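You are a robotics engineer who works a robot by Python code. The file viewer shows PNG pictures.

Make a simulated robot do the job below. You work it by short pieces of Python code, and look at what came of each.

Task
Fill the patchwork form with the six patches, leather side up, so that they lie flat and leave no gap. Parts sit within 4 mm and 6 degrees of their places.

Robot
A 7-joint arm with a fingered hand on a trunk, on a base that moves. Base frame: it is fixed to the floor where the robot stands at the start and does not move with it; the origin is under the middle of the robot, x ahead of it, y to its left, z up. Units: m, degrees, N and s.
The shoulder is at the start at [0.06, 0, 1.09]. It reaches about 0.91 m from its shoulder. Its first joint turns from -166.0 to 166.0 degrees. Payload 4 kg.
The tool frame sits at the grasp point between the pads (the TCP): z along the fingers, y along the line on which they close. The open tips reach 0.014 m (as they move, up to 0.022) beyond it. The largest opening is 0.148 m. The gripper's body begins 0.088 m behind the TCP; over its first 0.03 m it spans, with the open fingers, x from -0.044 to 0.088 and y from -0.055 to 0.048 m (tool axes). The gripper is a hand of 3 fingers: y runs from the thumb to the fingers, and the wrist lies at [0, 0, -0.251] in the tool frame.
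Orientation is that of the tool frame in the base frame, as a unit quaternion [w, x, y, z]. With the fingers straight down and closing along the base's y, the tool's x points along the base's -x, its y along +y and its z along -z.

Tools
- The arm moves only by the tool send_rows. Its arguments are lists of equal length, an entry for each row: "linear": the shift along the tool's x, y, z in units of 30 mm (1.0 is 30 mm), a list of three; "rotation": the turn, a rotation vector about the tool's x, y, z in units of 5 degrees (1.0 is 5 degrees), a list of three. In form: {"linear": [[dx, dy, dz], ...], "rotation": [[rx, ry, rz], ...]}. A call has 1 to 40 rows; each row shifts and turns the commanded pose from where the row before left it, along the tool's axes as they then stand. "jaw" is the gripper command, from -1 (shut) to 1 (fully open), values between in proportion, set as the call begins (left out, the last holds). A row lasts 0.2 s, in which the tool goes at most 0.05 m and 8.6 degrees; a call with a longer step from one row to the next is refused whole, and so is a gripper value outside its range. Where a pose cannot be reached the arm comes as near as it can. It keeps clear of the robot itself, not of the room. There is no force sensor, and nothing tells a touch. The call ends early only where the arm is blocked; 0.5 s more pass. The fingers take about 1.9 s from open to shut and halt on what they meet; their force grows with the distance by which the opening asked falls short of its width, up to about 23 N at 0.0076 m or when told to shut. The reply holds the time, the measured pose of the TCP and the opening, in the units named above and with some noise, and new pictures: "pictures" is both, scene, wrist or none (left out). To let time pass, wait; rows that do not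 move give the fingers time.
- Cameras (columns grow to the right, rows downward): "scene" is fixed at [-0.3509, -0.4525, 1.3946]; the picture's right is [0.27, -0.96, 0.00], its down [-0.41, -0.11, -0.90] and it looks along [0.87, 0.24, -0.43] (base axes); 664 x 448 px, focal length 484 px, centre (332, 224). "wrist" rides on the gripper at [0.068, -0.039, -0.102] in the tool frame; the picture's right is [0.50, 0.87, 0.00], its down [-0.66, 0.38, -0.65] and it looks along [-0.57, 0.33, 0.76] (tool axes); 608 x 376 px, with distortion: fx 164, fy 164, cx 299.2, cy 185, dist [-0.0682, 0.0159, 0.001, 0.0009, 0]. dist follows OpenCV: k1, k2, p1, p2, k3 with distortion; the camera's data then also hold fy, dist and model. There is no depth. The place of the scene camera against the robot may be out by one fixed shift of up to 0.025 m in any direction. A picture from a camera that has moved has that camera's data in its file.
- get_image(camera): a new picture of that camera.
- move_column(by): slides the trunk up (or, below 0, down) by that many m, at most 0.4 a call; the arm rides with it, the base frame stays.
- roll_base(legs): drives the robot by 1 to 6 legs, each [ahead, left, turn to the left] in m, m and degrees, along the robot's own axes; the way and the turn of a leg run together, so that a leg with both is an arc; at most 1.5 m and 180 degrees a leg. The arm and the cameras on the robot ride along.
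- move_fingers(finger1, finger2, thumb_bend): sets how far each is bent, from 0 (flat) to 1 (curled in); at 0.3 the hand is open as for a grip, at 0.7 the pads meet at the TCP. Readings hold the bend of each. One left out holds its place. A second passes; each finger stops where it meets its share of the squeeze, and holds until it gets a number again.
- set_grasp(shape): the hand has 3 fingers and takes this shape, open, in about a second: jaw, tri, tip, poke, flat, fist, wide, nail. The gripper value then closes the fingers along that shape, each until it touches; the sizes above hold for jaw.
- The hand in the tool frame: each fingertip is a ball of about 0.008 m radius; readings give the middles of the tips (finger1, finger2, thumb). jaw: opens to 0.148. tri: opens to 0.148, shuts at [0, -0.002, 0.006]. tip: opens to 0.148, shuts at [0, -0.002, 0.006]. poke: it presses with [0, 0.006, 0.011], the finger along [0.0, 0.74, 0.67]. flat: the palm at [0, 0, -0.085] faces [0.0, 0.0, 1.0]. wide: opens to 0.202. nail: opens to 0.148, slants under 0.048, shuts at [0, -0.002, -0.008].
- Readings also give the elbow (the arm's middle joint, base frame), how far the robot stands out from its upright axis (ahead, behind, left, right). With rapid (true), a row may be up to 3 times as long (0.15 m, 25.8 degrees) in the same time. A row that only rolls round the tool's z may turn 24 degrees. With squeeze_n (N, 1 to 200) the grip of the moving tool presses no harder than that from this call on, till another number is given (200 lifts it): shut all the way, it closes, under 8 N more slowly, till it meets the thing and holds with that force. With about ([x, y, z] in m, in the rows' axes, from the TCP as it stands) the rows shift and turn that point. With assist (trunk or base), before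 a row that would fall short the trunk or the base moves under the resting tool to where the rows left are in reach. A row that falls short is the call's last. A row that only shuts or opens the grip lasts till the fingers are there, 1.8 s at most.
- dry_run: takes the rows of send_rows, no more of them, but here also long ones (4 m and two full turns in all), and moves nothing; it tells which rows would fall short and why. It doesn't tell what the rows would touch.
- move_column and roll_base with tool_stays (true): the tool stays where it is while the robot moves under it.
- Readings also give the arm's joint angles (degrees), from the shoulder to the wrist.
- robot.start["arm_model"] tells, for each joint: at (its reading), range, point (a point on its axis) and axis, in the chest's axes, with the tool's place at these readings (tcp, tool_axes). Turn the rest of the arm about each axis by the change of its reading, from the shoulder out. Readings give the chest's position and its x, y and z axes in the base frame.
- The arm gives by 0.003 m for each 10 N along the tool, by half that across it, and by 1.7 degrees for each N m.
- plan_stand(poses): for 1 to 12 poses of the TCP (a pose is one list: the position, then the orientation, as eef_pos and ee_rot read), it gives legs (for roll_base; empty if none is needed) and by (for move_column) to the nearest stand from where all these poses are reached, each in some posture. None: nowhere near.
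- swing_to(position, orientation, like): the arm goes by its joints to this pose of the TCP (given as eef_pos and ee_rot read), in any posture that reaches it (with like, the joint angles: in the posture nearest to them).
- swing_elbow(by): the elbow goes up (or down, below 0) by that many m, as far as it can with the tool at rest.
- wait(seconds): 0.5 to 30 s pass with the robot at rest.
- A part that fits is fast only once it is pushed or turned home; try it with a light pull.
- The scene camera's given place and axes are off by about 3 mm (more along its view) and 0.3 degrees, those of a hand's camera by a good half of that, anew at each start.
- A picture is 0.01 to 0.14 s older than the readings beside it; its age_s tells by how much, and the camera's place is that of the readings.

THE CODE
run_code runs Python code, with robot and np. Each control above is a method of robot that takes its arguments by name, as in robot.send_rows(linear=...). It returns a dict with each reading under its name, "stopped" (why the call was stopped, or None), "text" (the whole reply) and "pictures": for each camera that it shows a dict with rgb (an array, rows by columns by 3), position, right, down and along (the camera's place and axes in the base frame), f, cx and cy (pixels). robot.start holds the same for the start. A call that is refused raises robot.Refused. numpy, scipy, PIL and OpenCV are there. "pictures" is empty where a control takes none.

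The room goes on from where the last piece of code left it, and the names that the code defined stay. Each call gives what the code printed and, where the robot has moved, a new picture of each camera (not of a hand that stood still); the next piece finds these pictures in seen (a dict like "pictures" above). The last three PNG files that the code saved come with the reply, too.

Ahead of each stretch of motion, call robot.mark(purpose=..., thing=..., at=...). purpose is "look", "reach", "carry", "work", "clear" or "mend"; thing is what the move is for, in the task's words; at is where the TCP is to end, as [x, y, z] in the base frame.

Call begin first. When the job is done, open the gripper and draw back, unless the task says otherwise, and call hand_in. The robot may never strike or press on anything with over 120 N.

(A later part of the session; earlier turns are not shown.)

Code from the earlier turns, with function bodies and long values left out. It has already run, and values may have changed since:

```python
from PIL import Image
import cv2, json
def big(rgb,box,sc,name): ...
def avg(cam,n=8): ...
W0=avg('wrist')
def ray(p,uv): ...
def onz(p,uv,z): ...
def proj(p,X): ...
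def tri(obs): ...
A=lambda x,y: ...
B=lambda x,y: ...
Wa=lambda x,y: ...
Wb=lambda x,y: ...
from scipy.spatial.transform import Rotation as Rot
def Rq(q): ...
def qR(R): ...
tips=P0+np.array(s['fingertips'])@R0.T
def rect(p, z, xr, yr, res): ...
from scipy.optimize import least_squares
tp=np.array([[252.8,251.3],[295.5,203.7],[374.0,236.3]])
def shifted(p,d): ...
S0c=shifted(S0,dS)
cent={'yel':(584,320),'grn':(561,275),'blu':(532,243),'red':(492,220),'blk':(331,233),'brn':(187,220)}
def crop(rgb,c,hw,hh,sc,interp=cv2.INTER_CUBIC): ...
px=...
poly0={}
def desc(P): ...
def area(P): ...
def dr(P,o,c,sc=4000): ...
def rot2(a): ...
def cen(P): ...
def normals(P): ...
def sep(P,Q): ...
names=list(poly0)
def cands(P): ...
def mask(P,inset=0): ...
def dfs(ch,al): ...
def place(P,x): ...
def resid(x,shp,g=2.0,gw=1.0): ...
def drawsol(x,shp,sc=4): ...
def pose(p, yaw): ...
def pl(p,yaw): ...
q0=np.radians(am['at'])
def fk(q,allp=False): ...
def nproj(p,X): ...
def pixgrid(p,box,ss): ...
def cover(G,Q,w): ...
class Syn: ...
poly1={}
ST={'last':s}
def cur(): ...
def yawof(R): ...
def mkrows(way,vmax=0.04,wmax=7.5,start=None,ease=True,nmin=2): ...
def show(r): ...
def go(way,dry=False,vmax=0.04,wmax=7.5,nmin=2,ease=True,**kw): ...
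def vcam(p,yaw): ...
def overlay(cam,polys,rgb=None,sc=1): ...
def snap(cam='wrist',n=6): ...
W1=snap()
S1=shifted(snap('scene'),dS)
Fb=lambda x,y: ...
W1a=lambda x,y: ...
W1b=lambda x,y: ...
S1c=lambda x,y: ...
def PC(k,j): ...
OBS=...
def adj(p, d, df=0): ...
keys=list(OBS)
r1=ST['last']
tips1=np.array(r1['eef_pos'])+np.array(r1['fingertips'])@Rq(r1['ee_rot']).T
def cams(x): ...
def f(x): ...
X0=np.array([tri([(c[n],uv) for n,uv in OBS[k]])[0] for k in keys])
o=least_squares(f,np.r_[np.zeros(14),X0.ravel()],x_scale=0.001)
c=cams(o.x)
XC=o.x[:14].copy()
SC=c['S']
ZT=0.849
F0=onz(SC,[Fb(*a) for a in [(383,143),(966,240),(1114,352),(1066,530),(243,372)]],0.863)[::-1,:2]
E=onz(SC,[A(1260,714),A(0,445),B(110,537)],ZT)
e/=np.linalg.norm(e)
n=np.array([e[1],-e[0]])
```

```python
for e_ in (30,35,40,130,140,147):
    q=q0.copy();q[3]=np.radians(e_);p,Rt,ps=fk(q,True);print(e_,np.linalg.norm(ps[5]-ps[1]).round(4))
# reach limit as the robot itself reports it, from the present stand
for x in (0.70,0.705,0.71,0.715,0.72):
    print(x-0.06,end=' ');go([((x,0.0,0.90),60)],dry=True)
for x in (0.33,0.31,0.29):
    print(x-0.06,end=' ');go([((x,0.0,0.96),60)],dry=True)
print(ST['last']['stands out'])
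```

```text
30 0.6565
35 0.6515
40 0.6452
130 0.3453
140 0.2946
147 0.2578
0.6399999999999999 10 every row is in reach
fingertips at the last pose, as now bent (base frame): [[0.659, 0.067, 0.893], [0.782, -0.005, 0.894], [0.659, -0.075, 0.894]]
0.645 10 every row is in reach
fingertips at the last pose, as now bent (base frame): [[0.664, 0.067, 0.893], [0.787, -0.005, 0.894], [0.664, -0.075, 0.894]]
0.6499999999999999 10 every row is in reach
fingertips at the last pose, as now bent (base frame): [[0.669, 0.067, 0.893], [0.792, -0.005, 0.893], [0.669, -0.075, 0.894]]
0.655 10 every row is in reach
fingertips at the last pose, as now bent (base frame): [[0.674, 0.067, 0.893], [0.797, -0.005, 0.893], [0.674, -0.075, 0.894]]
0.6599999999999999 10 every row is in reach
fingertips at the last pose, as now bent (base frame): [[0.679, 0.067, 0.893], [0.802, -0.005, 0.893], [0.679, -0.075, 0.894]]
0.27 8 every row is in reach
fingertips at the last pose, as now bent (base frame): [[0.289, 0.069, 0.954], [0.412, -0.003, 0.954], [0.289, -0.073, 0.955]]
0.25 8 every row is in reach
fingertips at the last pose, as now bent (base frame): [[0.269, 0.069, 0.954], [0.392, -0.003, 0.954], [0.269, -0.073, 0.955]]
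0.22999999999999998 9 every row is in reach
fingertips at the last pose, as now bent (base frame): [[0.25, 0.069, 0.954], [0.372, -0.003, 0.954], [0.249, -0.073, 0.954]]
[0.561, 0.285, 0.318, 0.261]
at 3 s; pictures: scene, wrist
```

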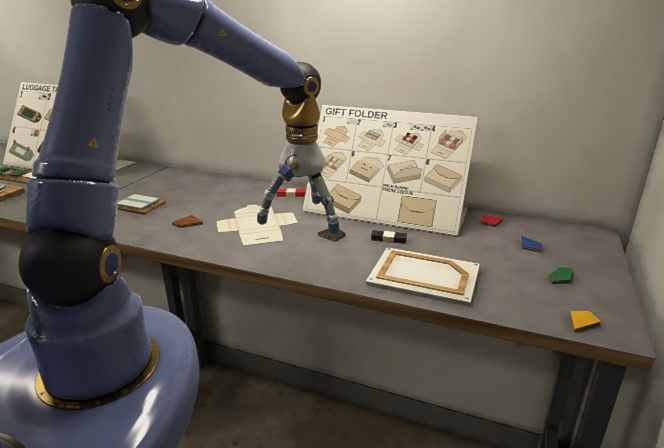

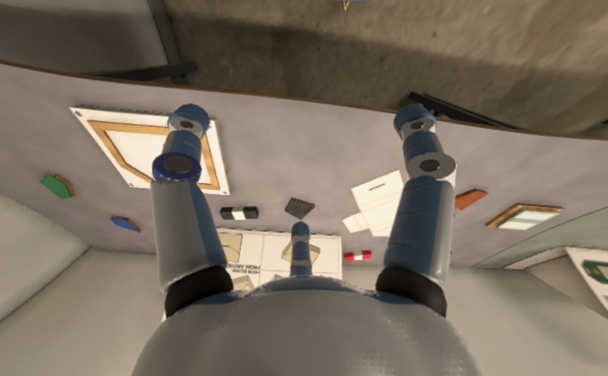

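```python
robot.mark(purpose="reach",thing="green patch",at=[0.612,-0.688,0.863])
r=robot.move_column(by=0.05,tool_stays=True);ST['last']=r;show(r)
r=robot.roll_base(legs=[[0.180,-0.372,-30]],tool_stays=True);ST['last']=r;show(r);print(r['text'])
```

```text
t 4.1 stopped None pos [ 0.4702 -0.1657  0.9988] yaw 60.34 tilt [0.09 0.33] gap 0.1482 bend [0.3, 0.3, 0.3] 
  q [-8.1, 29.2, -38.8, 105.9, 22.9, 52.9, -101.6] elbow [0.247, 0.0022, 1.4168] base [0.0017, 0.0018, -0.2] chest [0.0006, -0.0005, 1.1382]
t 12.7 stopped None pos [ 0.4708 -0.1569  0.9999] yaw 59.98 tilt [0.06 0.22] gap 0.1482 bend [0.3, 0.3, 0.3] 
  q [-81.1, 23.4, -16.2, 108.7, 8.5, 48.8, -29.6] elbow [0.2445, -0.299, 1.4332] base [0.0784, -0.3895, -30.1] chest [0.0776, -0.3905, 1.1405]
t: 12.7
eef_pos: [0.4708, -0.1569, 0.9999]
ee_rot: [0.0, 0.259, 0.966, 0.002]
finger_gap: 0.1482
shape: jaw
bend: [0.3, 0.3, 0.3]
fingertips: [[0.0713, 0.0408, 0.0056], [-0.0717, 0.0415, 0.006], [0.0, -0.082, 0.0053]]
joint angles: [-81.1, 23.4, -16.2, 108.7, 8.5, 48.8, -29.6]
elbow: [0.2445, -0.299, 1.4332]
trunk travel left (down, up): [-0.576, 0.014]
robot x, y, heading: [0.0784, -0.3895, -30.1]
stands out: [0.306, 0.321, 0.455, 0.285]
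chest position: [0.0776, -0.3905, 1.1405]
chest axes: [[0.8645, -0.5026, 0.0], [0.5026, 0.8645, 0.0], [0.0, 0.0, 1.0]]
at 13 s; pictures: scene, wrist
```

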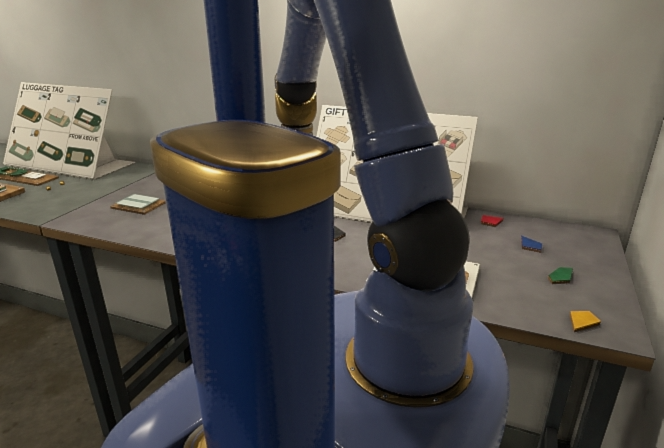

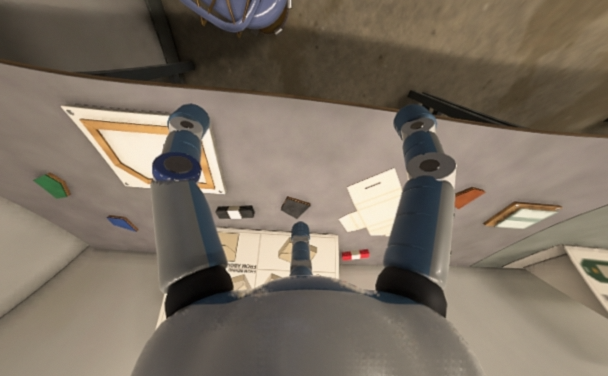

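```python
W2=dict(seen['wrist']);S2=dict(SC);S2['rgb']=seen['scene']['rgb']
b=np.array([0.078,-0.390]);h=np.radians(-30.1);Rb=rot2(h)
so=[(340,293),(455,305),(480,322),(498,345),(507,375),(508,400),(502,447)]
for z in(0.97,0.94,0.91): print(z,((onz(S2,so,z)[:,:2]-b)@Rb).round(3).tolist())
print('mast',[((onz(S2,[(213,60),(262,60)],z)[:,:2]-b)@Rb).round(3).tolist() for z in (1.3,1.33,1.345)])
for tgt in [(0.1816,-0.3714),(0.178,-0.38)]:
    shd=np.array(tgt)+0.06*Rb[:,0];print((np.array(tgt)-b)@Rb,'shoulder-edge',(E[0,:2]-shd)@n,'red',np.linalg.norm(cen(poly1['red'])-shd))
big(S2['rgb'],(60,0,664,448),2,'a.png')
```

```text
0.97 [[0.107, 0.168], [0.206, 0.025], [0.196, -0.022], [0.168, -0.065], [0.124, -0.1], [0.088, -0.121], [0.024, -0.147]]
0.94 [[0.139, 0.2], [0.246, 0.047], [0.234, -0.004], [0.205, -0.05], [0.158, -0.088], [0.119, -0.109], [0.05, -0.138]]
0.91 [[0.172, 0.232], [0.285, 0.069], [0.273, 0.014], [0.241, -0.035], [0.192, -0.075], [0.15, -0.098], [0.077, -0.129]]
mast [[[0.064, 0.399], [0.116, 0.346]], [[-0.076, 0.167], [-0.042, 0.132]], [[-0.146, 0.052], [-0.12, 0.026]]]
[0.08030159 0.06804833] shoulder-edge 0.1900620949451441 red 0.6426229383491348
[0.08150003 0.05880259] shoulder-edge 0.19272850542232473 red 0.6442229889376512
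at 13 s; pictures: a.png
```

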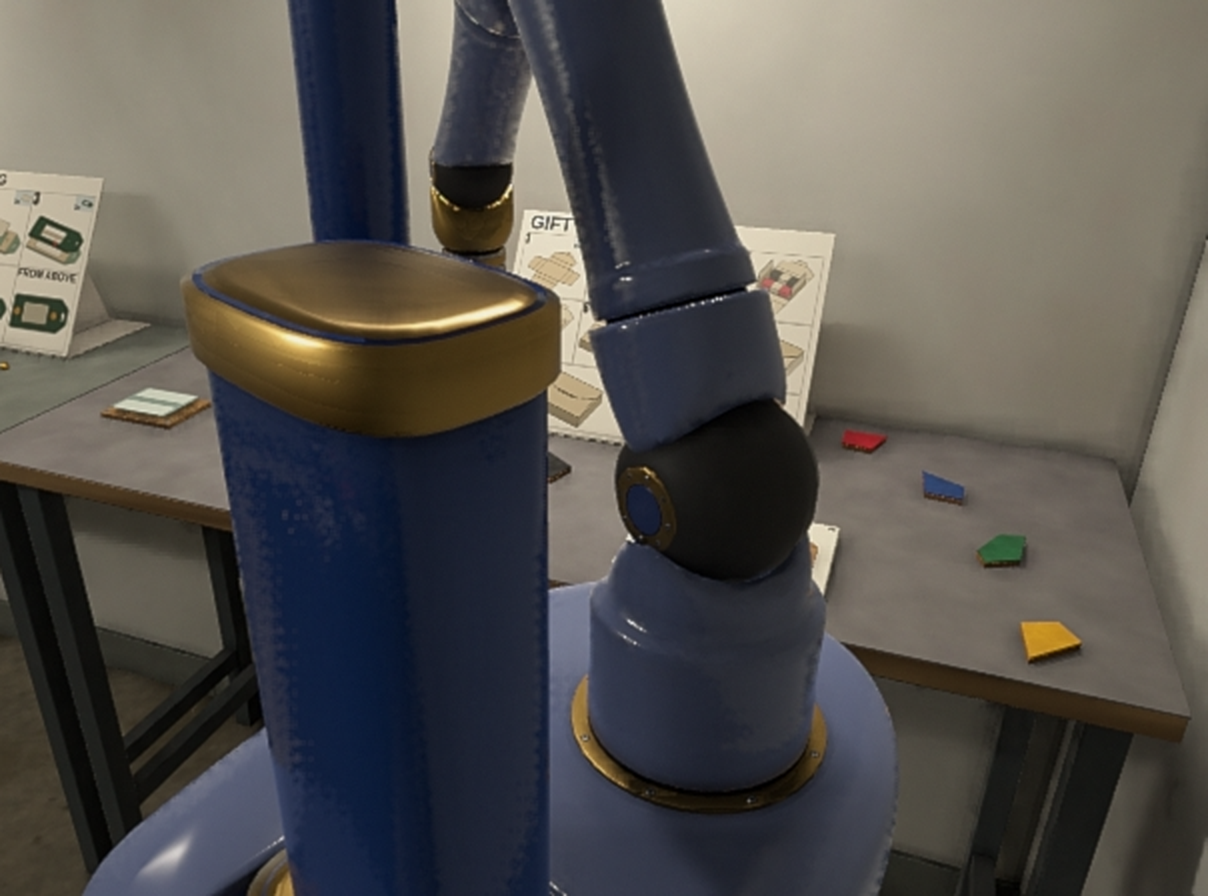

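```python
r=robot.roll_base(legs=[[0.080,0.064,0]],tool_stays=True);ST['last']=r;show(r);print(r['stands out'])
b=np.array(r['chest position'][:2]);shd=b+0.06*rot2(np.radians(r['robot x, y, heading'][2]))[:,0]
print(shd,'shoulder-edge',(E[0,:2]-shd)@n,{k:round(np.linalg.norm(cen(poly1[k])-shd),3) for k in names})
allp=[(poly1[k],ZT+.008,(0,255,255)) for k in names]+[(F0,ZT+.014,(255,0,255))]
t=[overlay(vcam(p,y),allp) for p,y in [((0.57,-0.43,0.98),30),((0.58,-0.45,0.97),0),((0.57,-0.48,0.98),60),((0.56,-0.62,0.97),20),((0.54,-0.62,0.97),-10),((0.612,-0.688,0.94),20)]]
Image.fromarray(np.vstack([np.hstack(t[i:i+2]) for i in (0,2,4)])).save('a.png')
```

```text
t 15.6 stopped None pos [ 0.4708 -0.1576  1.0006] yaw 59.73 tilt [0.14 0.08] gap 0.1482 bend [0.3, 0.3, 0.3] 
  q [-89.3, 11.1, -14.3, 126.6, 3.9, 42.5, -17.7] elbow [0.2909, -0.3249, 1.4662] base [0.1781, -0.3785, -30.5] chest [0.1789, -0.3761, 1.1401]
[0.261, 0.345, 0.389, 0.305]
[ 0.23059775 -0.4065523 ] shoulder-edge 0.1924194716665877 {'yel': np.float64(0.372), 'grn': np.float64(0.474), 'blu': np.float64(0.562), 'red': np.float64(0.644), 'blk': np.float64(0.504), 'brn': np.float64(0.747)}
at 16 s; pictures: scene, wrist, a.png
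```

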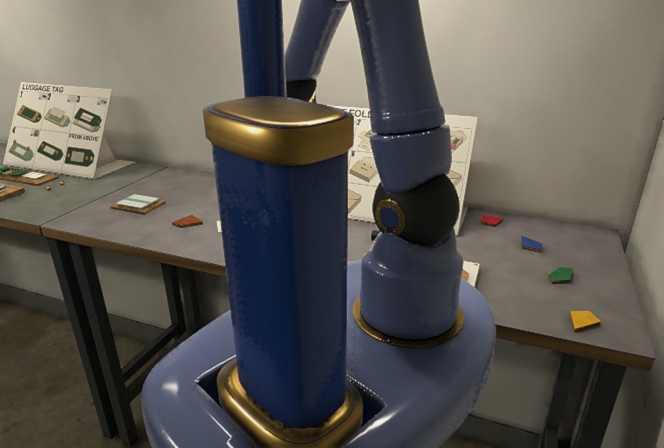

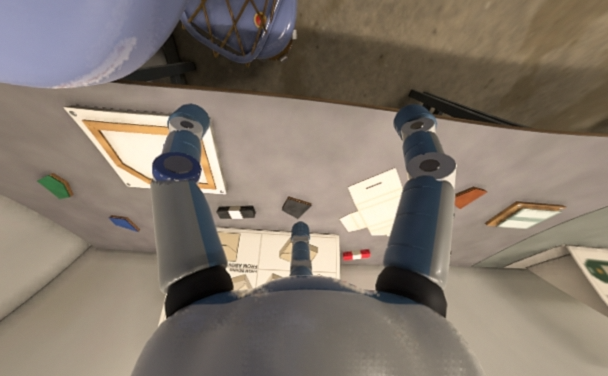

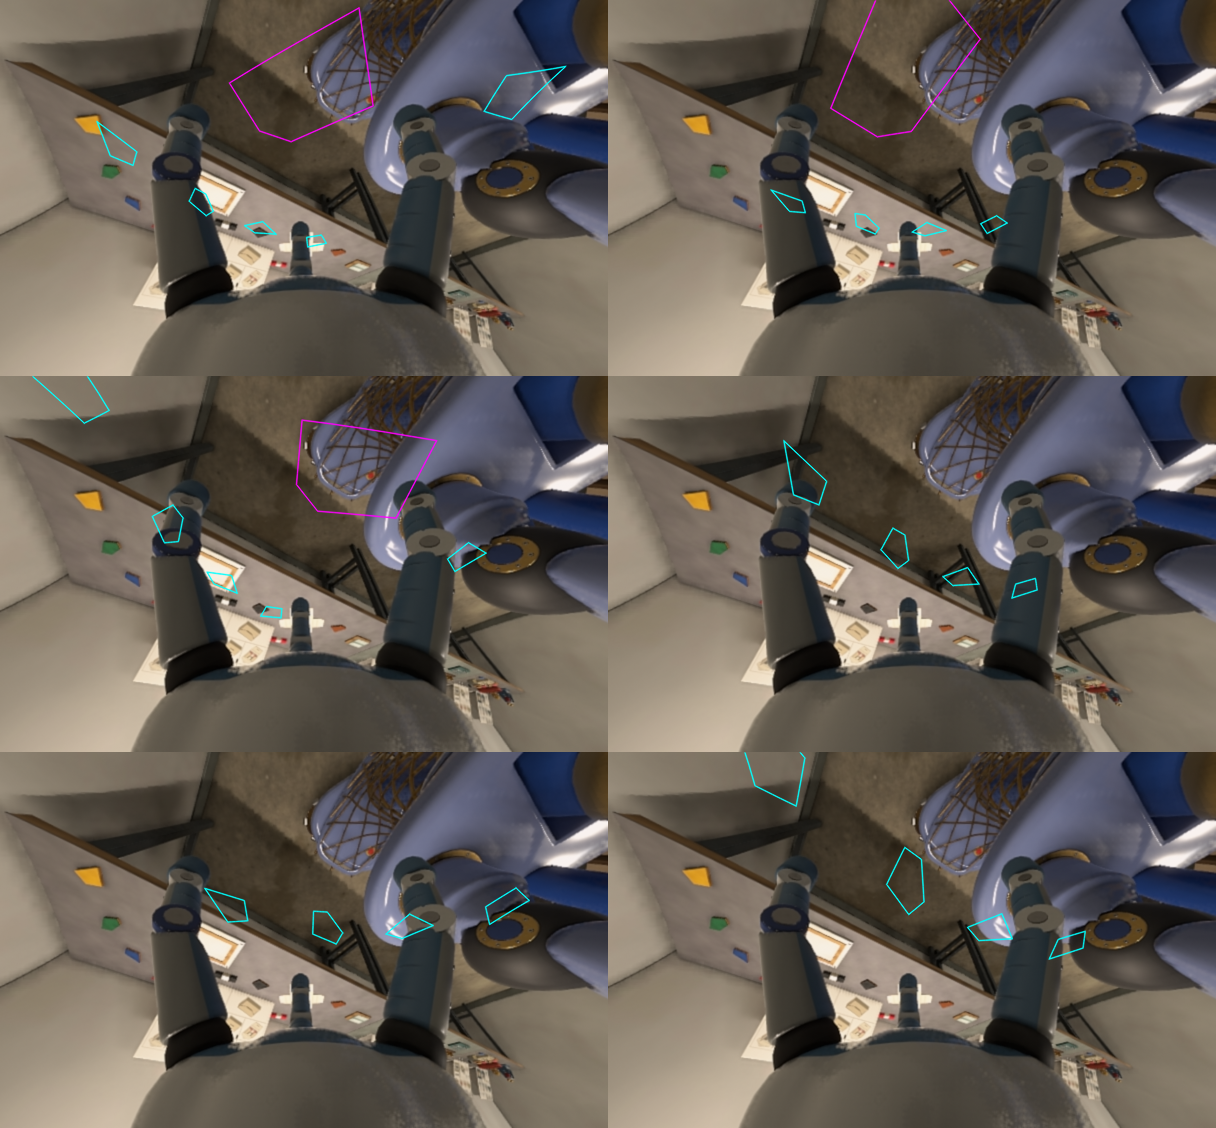

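```python
W3=dict(seen['wrist'])
RB=0.008
def sdist(P,x):
    best=None
    for i in range(len(P)):
        a,b_=P[i],P[(i+1)%len(P)];e_=b_-a;L=np.linalg.norm(e_);t=(x-a)@e_/L;tc=np.clip(t,0,L)
        v=x-(a+e_*tc/L);d=np.linalg.norm(v)
        if best is None or d<best[0]-1e-12:best=(d,v/max(d,1e-12),i,min(t,L-t))
    inside=((x@normals(P).T)-(P*normals(P)).sum(1)).max()<0
    return (-best[0] if inside else best[0],)+best[1:]
def fdirs(yaw):
    # base-frame directions of finger1, finger2, thumb
    a=np.radians([yaw+60,yaw-60,yaw+180]);return np.c_[np.cos(a),np.sin(a)]
def grip(P,yaw,rb=RB):
    D=fdirs(yaw);c0=cen(P)
    f=lambda x:[(sdist(P,c0+x[:2]/1000+d*x[2]/1000)[0]-rb)*1000 for d in D]
    o=least_squares(f,[0,0,34.]);c_=c0+o.x[:2]/1000;rr=o.x[2]/1000
    inf=[sdist(P,c_+d*rr) for d in D]
    ang=[np.degrees(np.arctan2(d[0]*i[1][1]-d[1]*i[1][0],i[1]@d)) for i,d in zip(inf,D)]
    return dict(c=c_,r=rr,ang=np.round(ang,0),edge=[i[2] for i in inf],marg=np.round([i[3]*1000 for i in inf],1),off=np.linalg.norm(o.x[:2]),cost=o.cost)
def listgrips(P,ys):
    for y in ys:
        g=grip(P,y);print(y,'r %.1f'%(g['r']*1000),'ang',g['ang'],'edge',g['edge'],'marg',g['marg'],'off %.1f'%g['off'])
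listgrips(poly1['grn'],range(-30,90,6))
d=poly1['grn'][4]-poly1['grn'][3];d2=F0[3]-F0[2]
print('turn',np.degrees(np.arctan2(d2[1],d2[0])-np.arctan2(d[1],d[0])))
```

```text
-30 r 32.3 ang [27. -8. 49.] edge [3, 1, 0] marg [23.9  4.7 -0.4] off 14.0
-24 r 31.1 ang [ 21. -14.  46.] edge [3, 1, 0] marg [23.9 10.7  5.6] off 10.8
-18 r 30.4 ang [ 15. -20.  40.] edge [3, 1, 0] marg [24.  16.4 11.3] off 7.9
-12 r 30.0 ang [  9. -26.  34.] edge [3, 1, 0] marg [24.  21.8 16.8] off 5.6
-6 r 30.0 ang [  3. -32.  28.] edge [3, 1, 0] marg [24.1 22.5 22.2] off 4.5
0 r 30.2 ang [ -3. -38.  22.] edge [3, 1, 0] marg [24.1 17.  18. ] off 5.3
6 r 30.9 ang [ -9. -44.  16.] edge [3, 1, 0] marg [24.2 11.4 12.4] off 7.5
12 r 31.9 ang [-15. -50.  10.] edge [3, 1, 0] marg [24.2  5.5  6.5] off 10.5
18 r 33.3 ang [-21. -50.   4.] edge [3, 1, 0] marg [24.3 -0.8  0.2] off 13.8
24 r 33.9 ang [-27. -15.  36.] edge [3, 1, 0] marg [25.1 -5.8 -4.9] off 15.9
30 r 33.3 ang [-33.  21.  52.] edge [3, 1, 1] marg [24.1 -8.   0.6] off 15.6
36 r 33.9 ang [-39.  29.  42.] edge [3, 2, 0] marg [16.9  4.5 -6.7] off 11.5
42 r 35.0 ang [-45.  23.  26.] edge [3, 2, 0] marg [ 9.1 11.3 -5.8] off 7.1
48 r 36.3 ang [-51.  17.  11.] edge [3, 2, 0] marg [ 1.   8.2 -4.9] off 3.6
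54 r 37.0 ang [-21.  11.  11.] edge [3, 2, 0] marg [-4.7  1.9 -5.5] off 3.9
60 r 36.6 ang [-14.  27.  22.] edge [4, 2, 1] marg [ 2.4 -3.1  0.3] off 4.7
66 r 35.7 ang [-20.  51.  16.] edge [4, 3, 1] marg [9.4 3.  0.1] off 6.4
72 r 34.8 ang [-26.  45.   0.] edge [4, 3, 0] marg [ 4.3 10.9 -6.2] off 10.5
78 r 34.2 ang [-12.  39. -12.] edge [0, 3, 0] marg [-7.8 18.  -5.6] off 14.6
84 r 33.4 ang [18. 33. -2.] edge [0, 3, 1] marg [-5.1 22.   0.1] off 15.5
turn -107.39889031747332
at 16 s; pictures: none, as the robot has not moved
```

```python
robot.mark(purpose="reach",thing="green patch",at=[0.612,-0.688,0.863])
r=go([((0.56,-0.445,0.965),28)],pictures='wrist')
W4=snap(n=4)
Image.fromarray(overlay(adj(W4,XC[6:12]),allp,sc=2.4)).save('a.png')
```

```text
t 18.1 stopped None pos [ 0.5596 -0.4446  0.9634] yaw 27.90 tilt [0. 0.] gap 0.1482 bend [0.3, 0.3, 0.3] 
  q [-53.7, 16.3, -33.2, 131.2, 15.1, 36.1, -49.0] elbow [0.3566, -0.3738, 1.4539] base [0.1779, -0.3785, -30.5] chest [0.1786, -0.3759, 1.1402]
  err mm [-0.4  0.4 -1.6] 10 rows
cam sd mm [0. 0. 0.] ['stopped', 'text', 'taken', 'pictures']
at 18 s; pictures: scene, wrist, a.png
```

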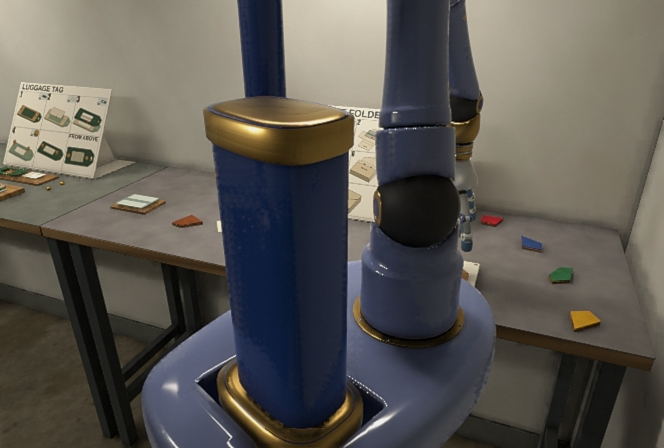

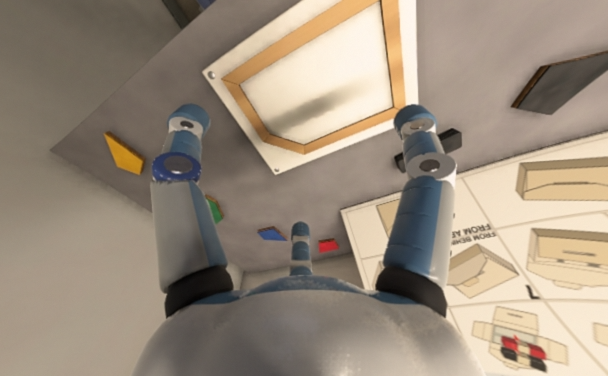

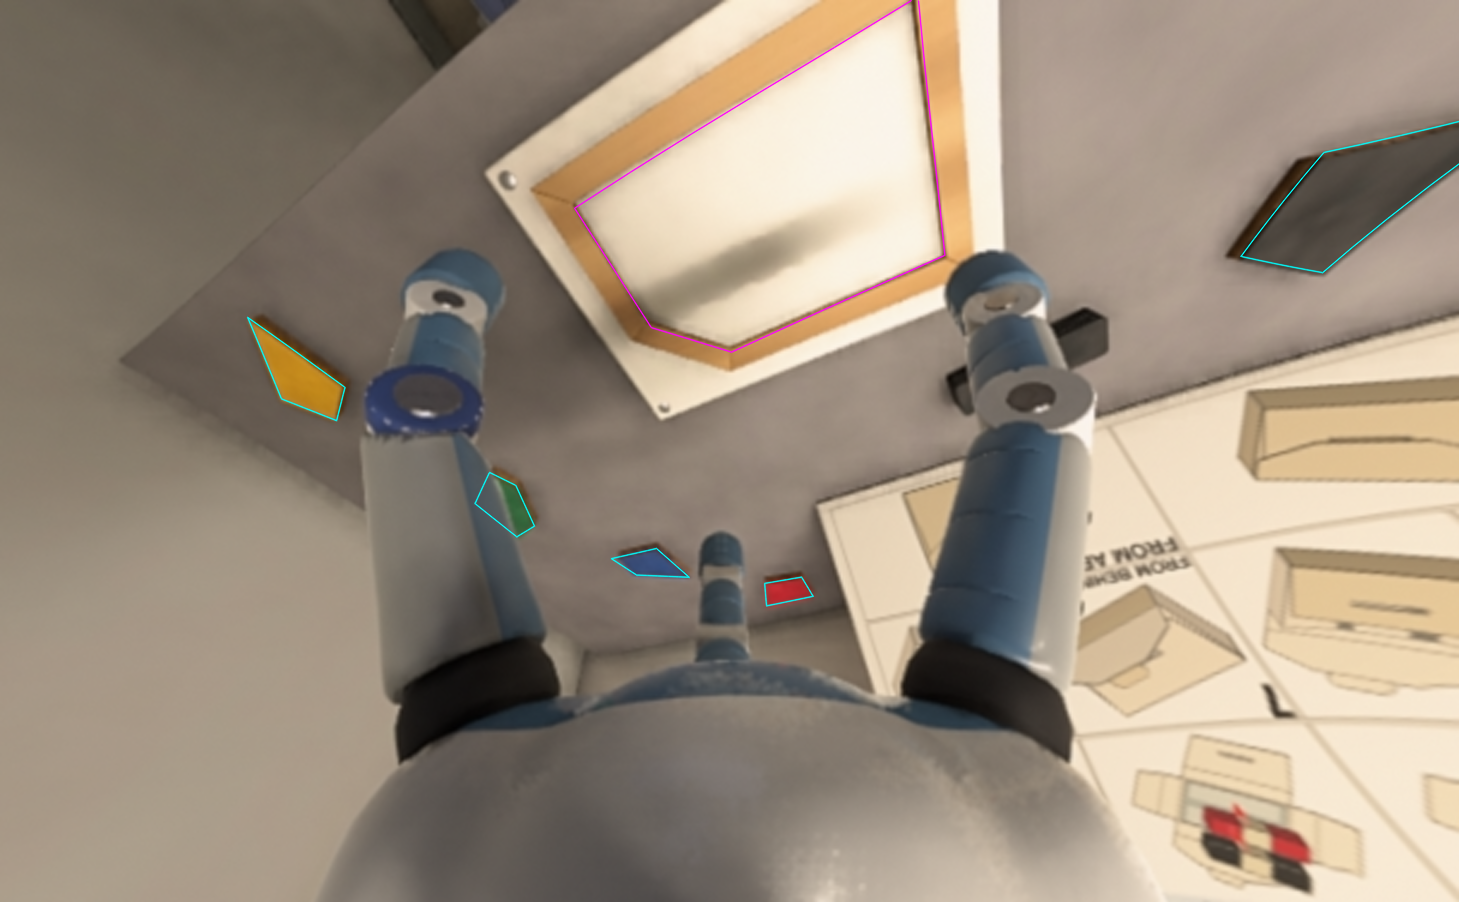

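```python
t=[overlay(vcam(p,y),allp,rgb=W4['rgb']*0.6) for p,y in [((0.612,-0.688,0.92),-8),((0.612,-0.675,0.93),-8),((0.605,-0.66,0.935),-8),((0.612,-0.688,0.94),-8),((0.62,-0.68,0.925),0),((0.612,-0.688,0.90),-8)]]
Image.fromarray(np.vstack([np.hstack(t[i:i+2]) for i in (0,2,4)])).save('a.png')
```

```text
at 18 s; pictures: a.png
```

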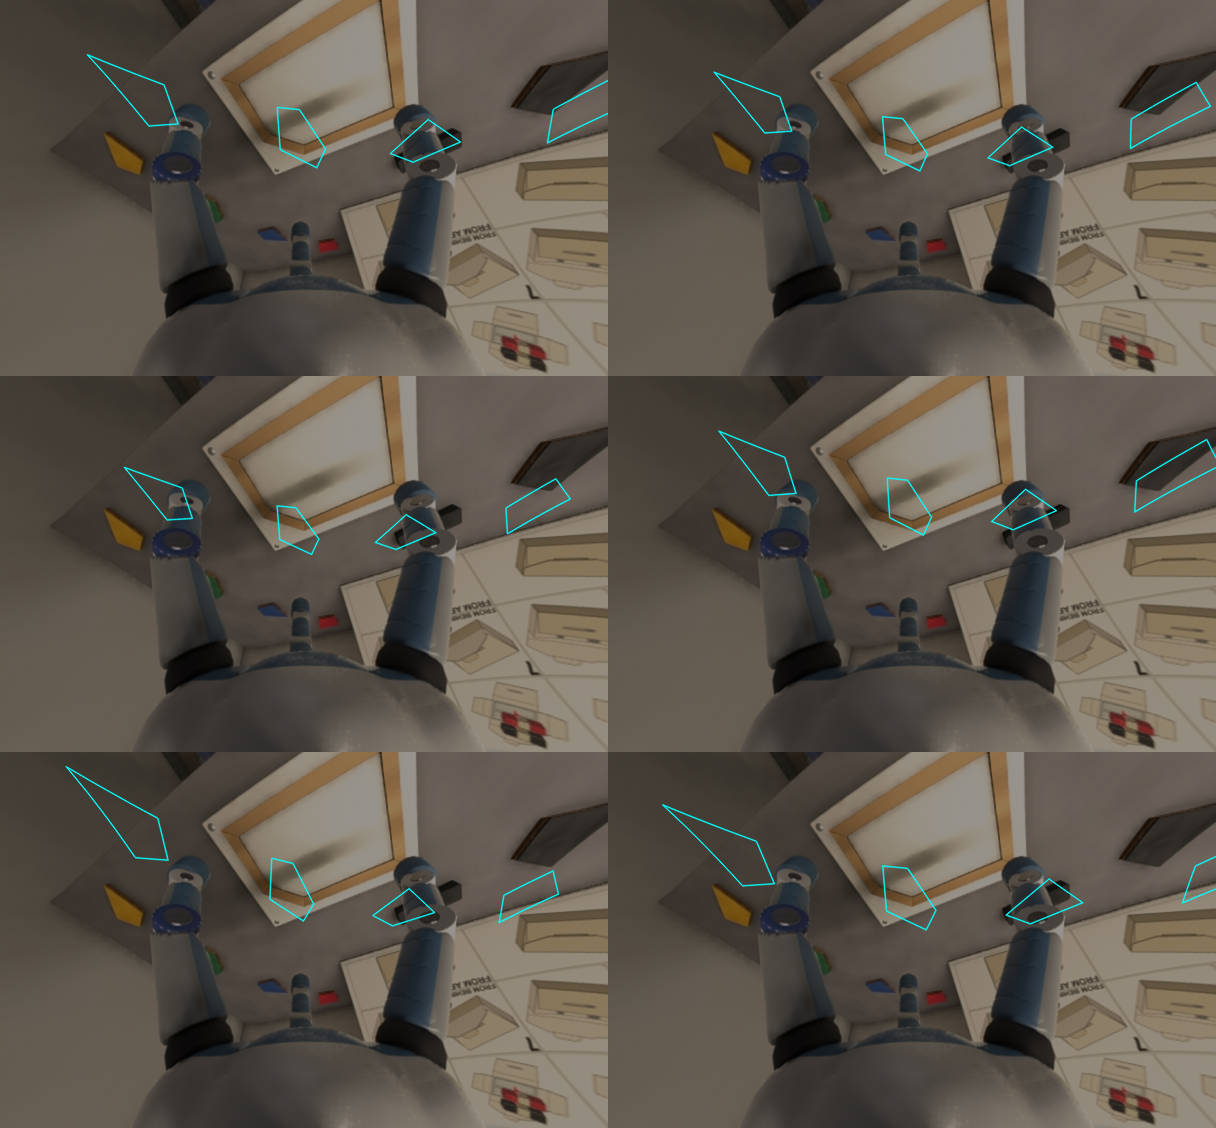

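```python
JAW=lambda gap: float(-1+2*gap/0.148)
r=go([((0.612,-0.682,0.92),-8)],jaw=JAW(0.066),pictures='wrist');print(r['fingertips'])
W5=snap(n=4);W5['r']=r
Image.fromarray(overlay(adj(W5,XC[6:12]),allp,sc=2.4)).save('a.png')
```

```text
t 20.5 stopped None pos [ 0.6127 -0.6827  0.922 ] yaw -7.95 tilt [-0.16  0.01] gap 0.0652 bend [0.52, 0.52, 0.52] 
  q [-20.7, 41.7, -35.3, 101.6, 31.5, 47.0, -52.1] elbow [0.4697, -0.4679, 1.3723] base [0.1779, -0.3785, -30.5] chest [0.1788, -0.3761, 1.1396]
  err mm [ 0.7 -0.7  2. ] 9 rows
[[0.0345, 0.0205, 0.0065], [-0.0348, 0.0208, 0.006], [-0.0006, -0.0409, 0.0067]]
cam sd mm [0. 0. 0.] ['stopped', 'text', 'taken', 'pictures']
at 20 s; pictures: scene, wrist, a.png
```

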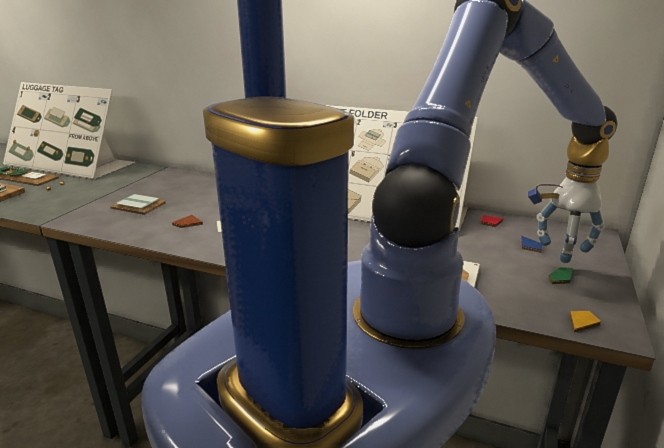

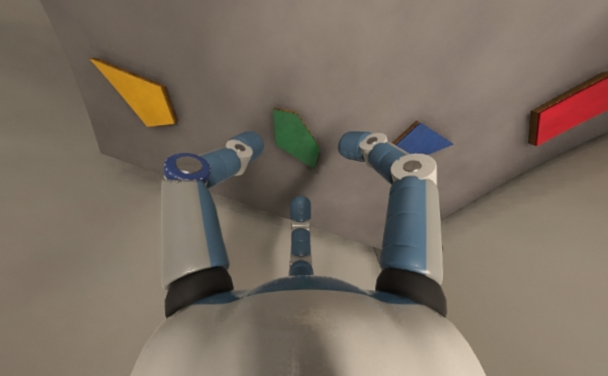

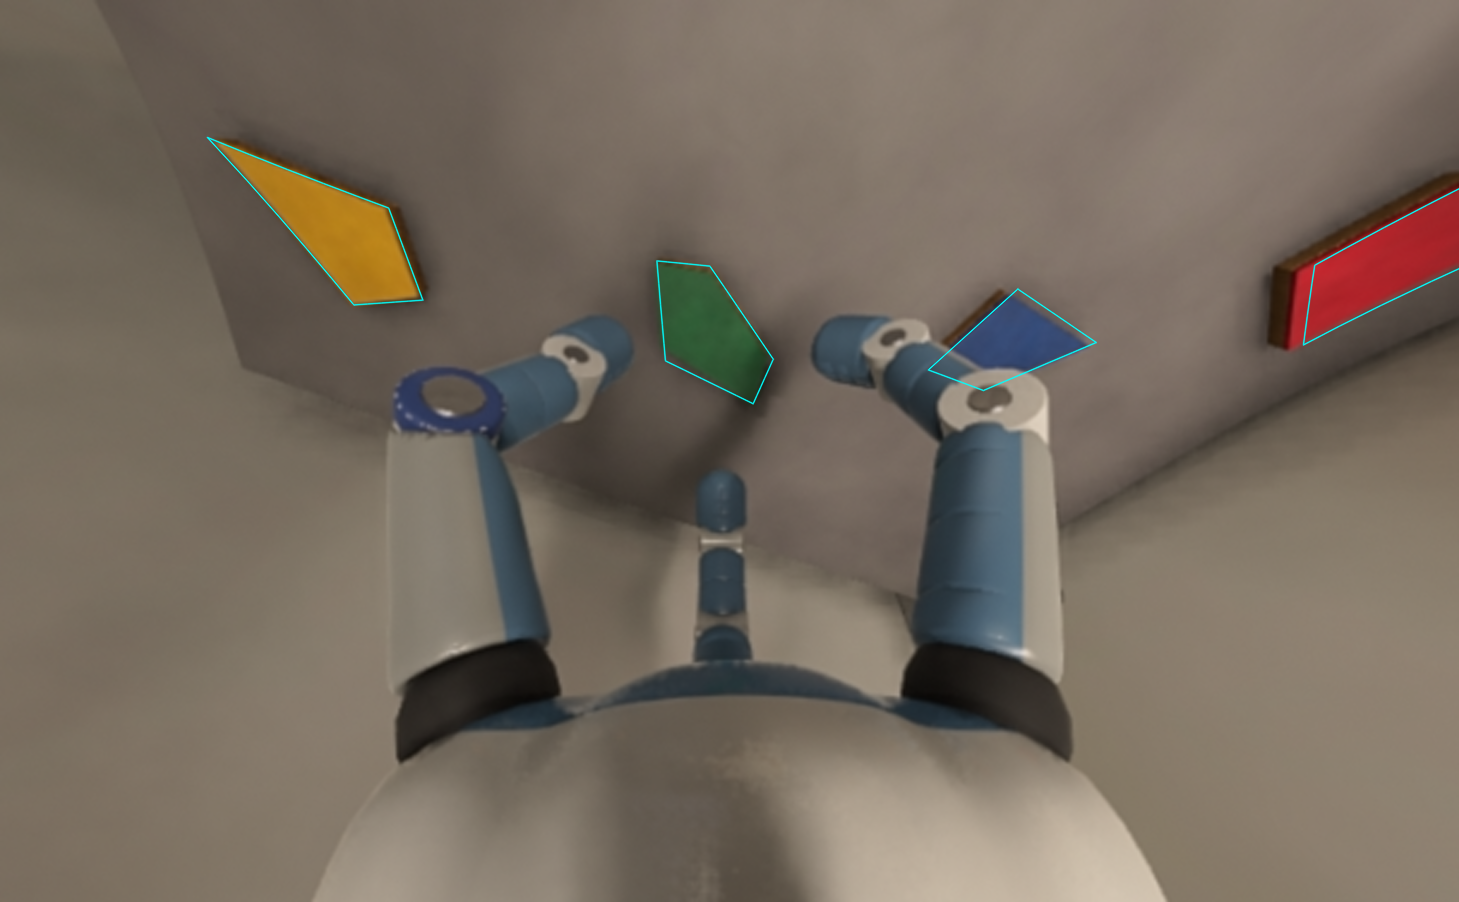

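```python
from scipy.ndimage import map_coordinates, gaussian_filter1d
def edge_pts(cam,P,z,search=3.5,step=3.0,lo=0.1,incol=None,coltol=45,thr=0.4,sign=1,gmin=4,inoff=1.5,edges=None):
    """sub-pixel points on the outline of the top face; sign=1: the face is inside P, -1: outside"""
    I=np.asarray(cam['rgb'],float);H,Wd=I.shape[:2];out=[];nn=normals(P)*sign
    for i in range(len(P)):
        if edges is not None and i not in edges: continue
        a,b_=P[i],P[(i+1)%len(P)]
        X=np.array([[*a,z],[*b_,z]]);v=X-cam['position']
        if ((v@cam['along'])/np.linalg.norm(v,axis=1)).max()<0.42:continue
        L=np.linalg.norm(np.diff(proj(cam,X),axis=0));N=int(np.clip(L*(1-2*lo)/step,2,30))
        for t in np.linspace(lo,1-lo,N):
            x=np.r_[a+(b_-a)*t,z];v=x-cam['position']
            if v@cam['along']/np.linalg.norm(v)<0.42:continue
            u,u2,u3=proj(cam,[x,x+np.r_[(b_-a)*0.01,0],x+np.r_[nn[i]*0.001,0]])
            tg=(u2-u)/np.linalg.norm(u2-u);nr=np.array([tg[1],-tg[0]]);nr*=np.sign(nr@(u3-u))
            if not(6<u[0]<Wd-6 and 6<u[1]<H-6):continue
            ss=np.arange(-search-inoff,search+1,0.1);G=u[None,None]+ss[:,None,None]*nr+np.linspace(-1.2,1.2,3)[None,:,None]*tg-0.5
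            key='spl'
            if key not in cam or cam.get('splid')!=id(cam['rgb']):
                from scipy.ndimage import spline_filter
                cam[key]=[spline_filter(I[...,c_],3) for c_ in range(3)];cam['splid']=id(cam['rgb'])
            pr=np.stack([map_coordinates(cam[key][c_],[G[...,1],G[...,0]],order=3,prefilter=False,mode='nearest').mean(1) for c_ in range(3)],1)
            g=np.linalg.norm(gaussian_filter1d(pr,3,axis=0,order=1,mode='nearest'),axis=1)*10
            pk=[j for j in range(1,len(ss)-1) if g[j]>=g[j-1] and g[j]>g[j+1] and abs(ss[j])<=search]
            if not pk:continue
            gm=max(g[pk]);pk=[j for j in pk if g[j]>max(thr*gm,gmin)]
            if not pk:continue
            j=pk[0];ci=pr[max(0,j-20)]
            if incol is not None and not incol(ci,pr[min(len(ss)-1,j+25)]):continue
            out.append((i,*(u+ss[j]*nr)))
    return np.array(out).reshape(-1,3)
def hsv(c_):
    h_,s_,v_=cv2.cvtColor(np.float32([[np.clip(c_,0,255)/255]]),cv2.COLOR_RGB2HSV)[0,0];return h_,s_,v_
def notfinger(c_):
    h_,s_,v_=hsv(c_);return not(185<h_<215 and s_>0.15)
ISC={'yel':lambda h,s,v:30<h<52 and s>.6 and v>.4,'grn':lambda h,s,v:100<h<165 and s>.3,'blu':lambda h,s,v:215<h<240 and s>.33,
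'red':lambda h,s,v:(h>340 or h<8) and s>.55,'blk':lambda h,s,v:s<.3 and v<.42,'brn':lambda h,s,v:10<h<28 and s>.55,'rim':lambda h,s,v:22<h<42 and s>.33 and v>.5}
def colf(k): return lambda ci,co: ISC[k](*hsv(ci)) and notfinger(co)
def formpoly(fp,off=0):
    x,y,a,Wf,Hf,cu,cv=fp
    P=np.array([[0,0],[Wf,0],[Wf,Hf-cv],[Wf-cu,Hf],[0,Hf]])
    P=P@rot2(a).T+[x,y]
    return offset(P,off) if off else P
def offset(P,d):
    n_=normals(P);m=np.roll(n_,1,0);return P+d*(n_+m)/(1+(n_*m).sum(1))[:,None]
VIEWS={'W1':W1,'W3':W3,'W4':W4,'W5':W5,'W0':W0}
MD=dict(mount=np.r_[XC[6:12],0],zt=0.857,zr=0.863,rw=0.013,fp=np.array([0.5005,-0.3275,np.radians(-95.8),0.152,0.097,0.033,0.033]),poly={k:poly1[k].copy() for k in names},dv={k:np.zeros(6) for k in VIEWS})
MD['poly']['blu']=poly0['blu'].copy()
def vc(n_,M=None):
    M=M or MD;return adj(VIEWS[n_],M['mount'][:6]+M['dv'].get(n_,np.zeros(6)),M['mount'][6])
USE={'W0':['yel','grn'],'W1':['grn','blu','blk','brn','in','out'],'W3':['grn','blu','blk','brn','in','out'],'W4':['yel','blu','red','blk','in','out'],'W5':['yel','grn','blu','red']}
def model_poly(k,M):
    if k=='in':return formpoly(M['fp']),M['zr']
    if k=='out':return formpoly(M['fp'],M['rw']),M['zr']
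    return M['poly'][k],M['zt']
EP={}
def collect(views,search):
    for n_ in views:
        cam=vc(n_)
        for k in USE[n_]:
            P,z=model_poly(k,MD)
            EP[n_,k]=edge_pts(cam,P,z,search=search,incol=colf(k if k in ISC else 'rim'),sign=-1 if k=='in' else 1)
def showedges(items,sc=6,name='a.png',cols=4,size=(360,300)):
    t=[]
    for n_,k in items:
        cam=vc(n_);P,z=model_poly(k,MD);uv=proj(cam,np.c_[P,np.full(len(P),z)]).clip([0,0],[608,376])
        c_=(uv.min(0)+uv.max(0))/2;sc=min(8,*(np.array(size)/(np.ptp(uv,axis=0)+14)))
        im=overlay(cam,[(P,z,(0,255,255))],sc=sc)
        for e_,u,v in EP.get((n_,k),[]):cv2.circle(im,(int(u*sc),int(v*sc)),1,(255,0,255),-1)
        t.append(np.array(Image.fromarray(im).crop((int(c_[0]*sc-size[0]/2),int(c_[1]*sc-size[1]/2),int(c_[0]*sc-size[0]/2)+size[0],int(c_[1]*sc-size[1]/2)+size[1]))))
    while len(t)%cols:t.append(t[0]*0)
    Image.fromarray(np.vstack([np.hstack(t[i:i+cols]) for i in range(0,len(t),cols)])).save(name)
def eres(cam,P,z,E_):
    if len(E_)==0:return np.zeros(0)
    i=E_[:,0].astype(int);d=ray(cam,E_[:,1:]);d/=np.linalg.norm(d,axis=1)[:,None]
    a=np.c_[P[i],np.full(len(i),z)]-cam['position'];b_=np.c_[P[(i+1)%len(P)],np.full(len(i),z)]-cam['position']
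    n_=np.cross(a,b_);n_/=np.linalg.norm(n_,axis=1)[:,None]
    return (n_*d).sum(1)*cam['f']
def BA(free,views,sig=0.25,verbose=True):
    def pack(M): return np.r_[M['mount'],M['zt'],M['zr'],M['rw'],M['fp'],np.concatenate([M['poly'][k].ravel() for k in free]) if free else [],np.concatenate([M['dv'][v] for v in views])]
    def unpack(x):
        M=dict(mount=x[:7],zt=x[7],zr=x[8],rw=x[9],fp=x[10:17],poly=dict(MD['poly']),dv=dict(MD['dv']));j=17
        for k in free:m=MD['poly'][k].size;M['poly'][k]=x[j:j+m].reshape(-1,2);j+=m
        for v in views:M['dv'][v]=x[j:j+6];j+=6
        return M
    x0=pack(MD)
    def f(x):
        M=unpack(x);r=[]
        for n_ in views:
            cam=vc(n_,M)
            for k in USE[n_]:
                e_=eres(cam,*model_poly(k,M),EP[n_,k])/sig
                r.append(np.sign(e_)*np.sqrt(np.log1p(e_*e_))*0.7)
            r.append(M['dv'][n_]/np.r_[[0.0005]*3,[0.001]*3])
        r.append(M['mount']/np.r_[[0.002]*3,[0.003]*3,0.002]);r.append((x-x0)[7:len(x)-6*len(views)]/0.01)
        return np.concatenate(r)
    o=least_squares(lambda y:f(x0+y/1000),np.zeros(len(x0)),diff_step=None,jac=lambda y:(lambda f0:np.array([(f(x0+(y+0.002*e_)/1000)-f0)/0.002 for e_ in np.eye(len(y))]).T)(f(x0+y/1000)),max_nfev=25)
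    MD.update(unpack(x0+o.x/1000))
    if verbose:
        sd=np.sqrt(np.diag(np.linalg.inv(o.jac.T@o.jac)))
        print('cost',round(o.cost,1),len(o.fun),'mount',(MD['mount']*1000).round(2),'+-',sd[:7].round(2),'\nzt %.4f+-%.1f zr %.4f+-%.1f rw %.4f'%(MD['zt'],sd[7],MD['zr'],sd[8],MD['rw']),'fp',MD['fp'].round(4),np.degrees(MD['fp'][2]))
        for k in free:print(k,cen(MD['poly'][k]).round(4),desc(MD['poly'][k]))
        for v in views:print(v,(MD['dv'][v]*1000).round(1))
vs=list(VIEWS)
for se in (4,2.5,1.8):
    collect(vs,se);BA(names,vs,sig=0.8 if se==4 else 0.3,verbose=se<2)
showedges([(n_,k) for n_ in vs for k in USE[n_] if k not in('in','out')])
showedges([(n_,k) for n_ in ('W3','W4') for k in ('in','out')],name='b.png',cols=2,size=(700,500))
```

```text
cost 73.8 988 mount [-0.31  1.18  0.63  0.05  0.57 -1.66  0.53] +- [1.04 1.47 1.59 1.54 1.46 1.7  1.77] 
zt 0.8573+-2.0 zr 0.8641+-2.0 rw 0.0129 fp [ 0.5011 -0.327  -1.6793  0.1516  0.0981  0.0337  0.0341] -96.2156075402006
yel [ 0.4566 -0.7019] v0 52.9° |61.1|  v1 99.4° |32.8|  v2 99.1° |35.2|  v3 108.7° |54.6|  A=1900
grn [ 0.6128 -0.6877] v0 82.2° |37.8|  v1 124.8° |55.8|  v2 64.2° |28.1|  v3 136.3° |47.1|  v4 132.4° |23.7|  A=2067
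blu [ 0.7452 -0.6378] v0 98.3° |39.3|  v1 89.6° |31.8|  v2 118.1° |53.5|  v3 54.0° |57.3|  A=1866
red [ 0.8602 -0.5484] v0 100.9° |38.1|  v1 100.9° |49.9|  v2 69.9° |55.9|  v3 88.3° |40.8|  A=2072
blk [ 0.6788 -0.1688] v0 89.3° |40.3|  v1 108.5° |49.8|  v2 81.0° |56.1|  v3 81.2° |56.5|  A=2518
brn [0.6485 0.2191] v0 125.9° |53.3|  v1 72.8° |57.8|  v2 81.5° |62.7|  v3 79.7° |34.6|  A=2537
W1 [ 0.1 -0.2 -0.2  0.2 -0.1  0.8]
W3 [ 0.1  0.4  0.2 -0.2  0.1 -0.9]
W4 [-0.5 -0.5  0.4  0.1 -0.4  0.1]
W5 [ 0.2  0.4 -0.4 -0.1  0.2 -0.4]
W0 [ 0.  -0.   0.1 -0.   0.2  0.2]
at 20 s; pictures: a.png, b.png
```

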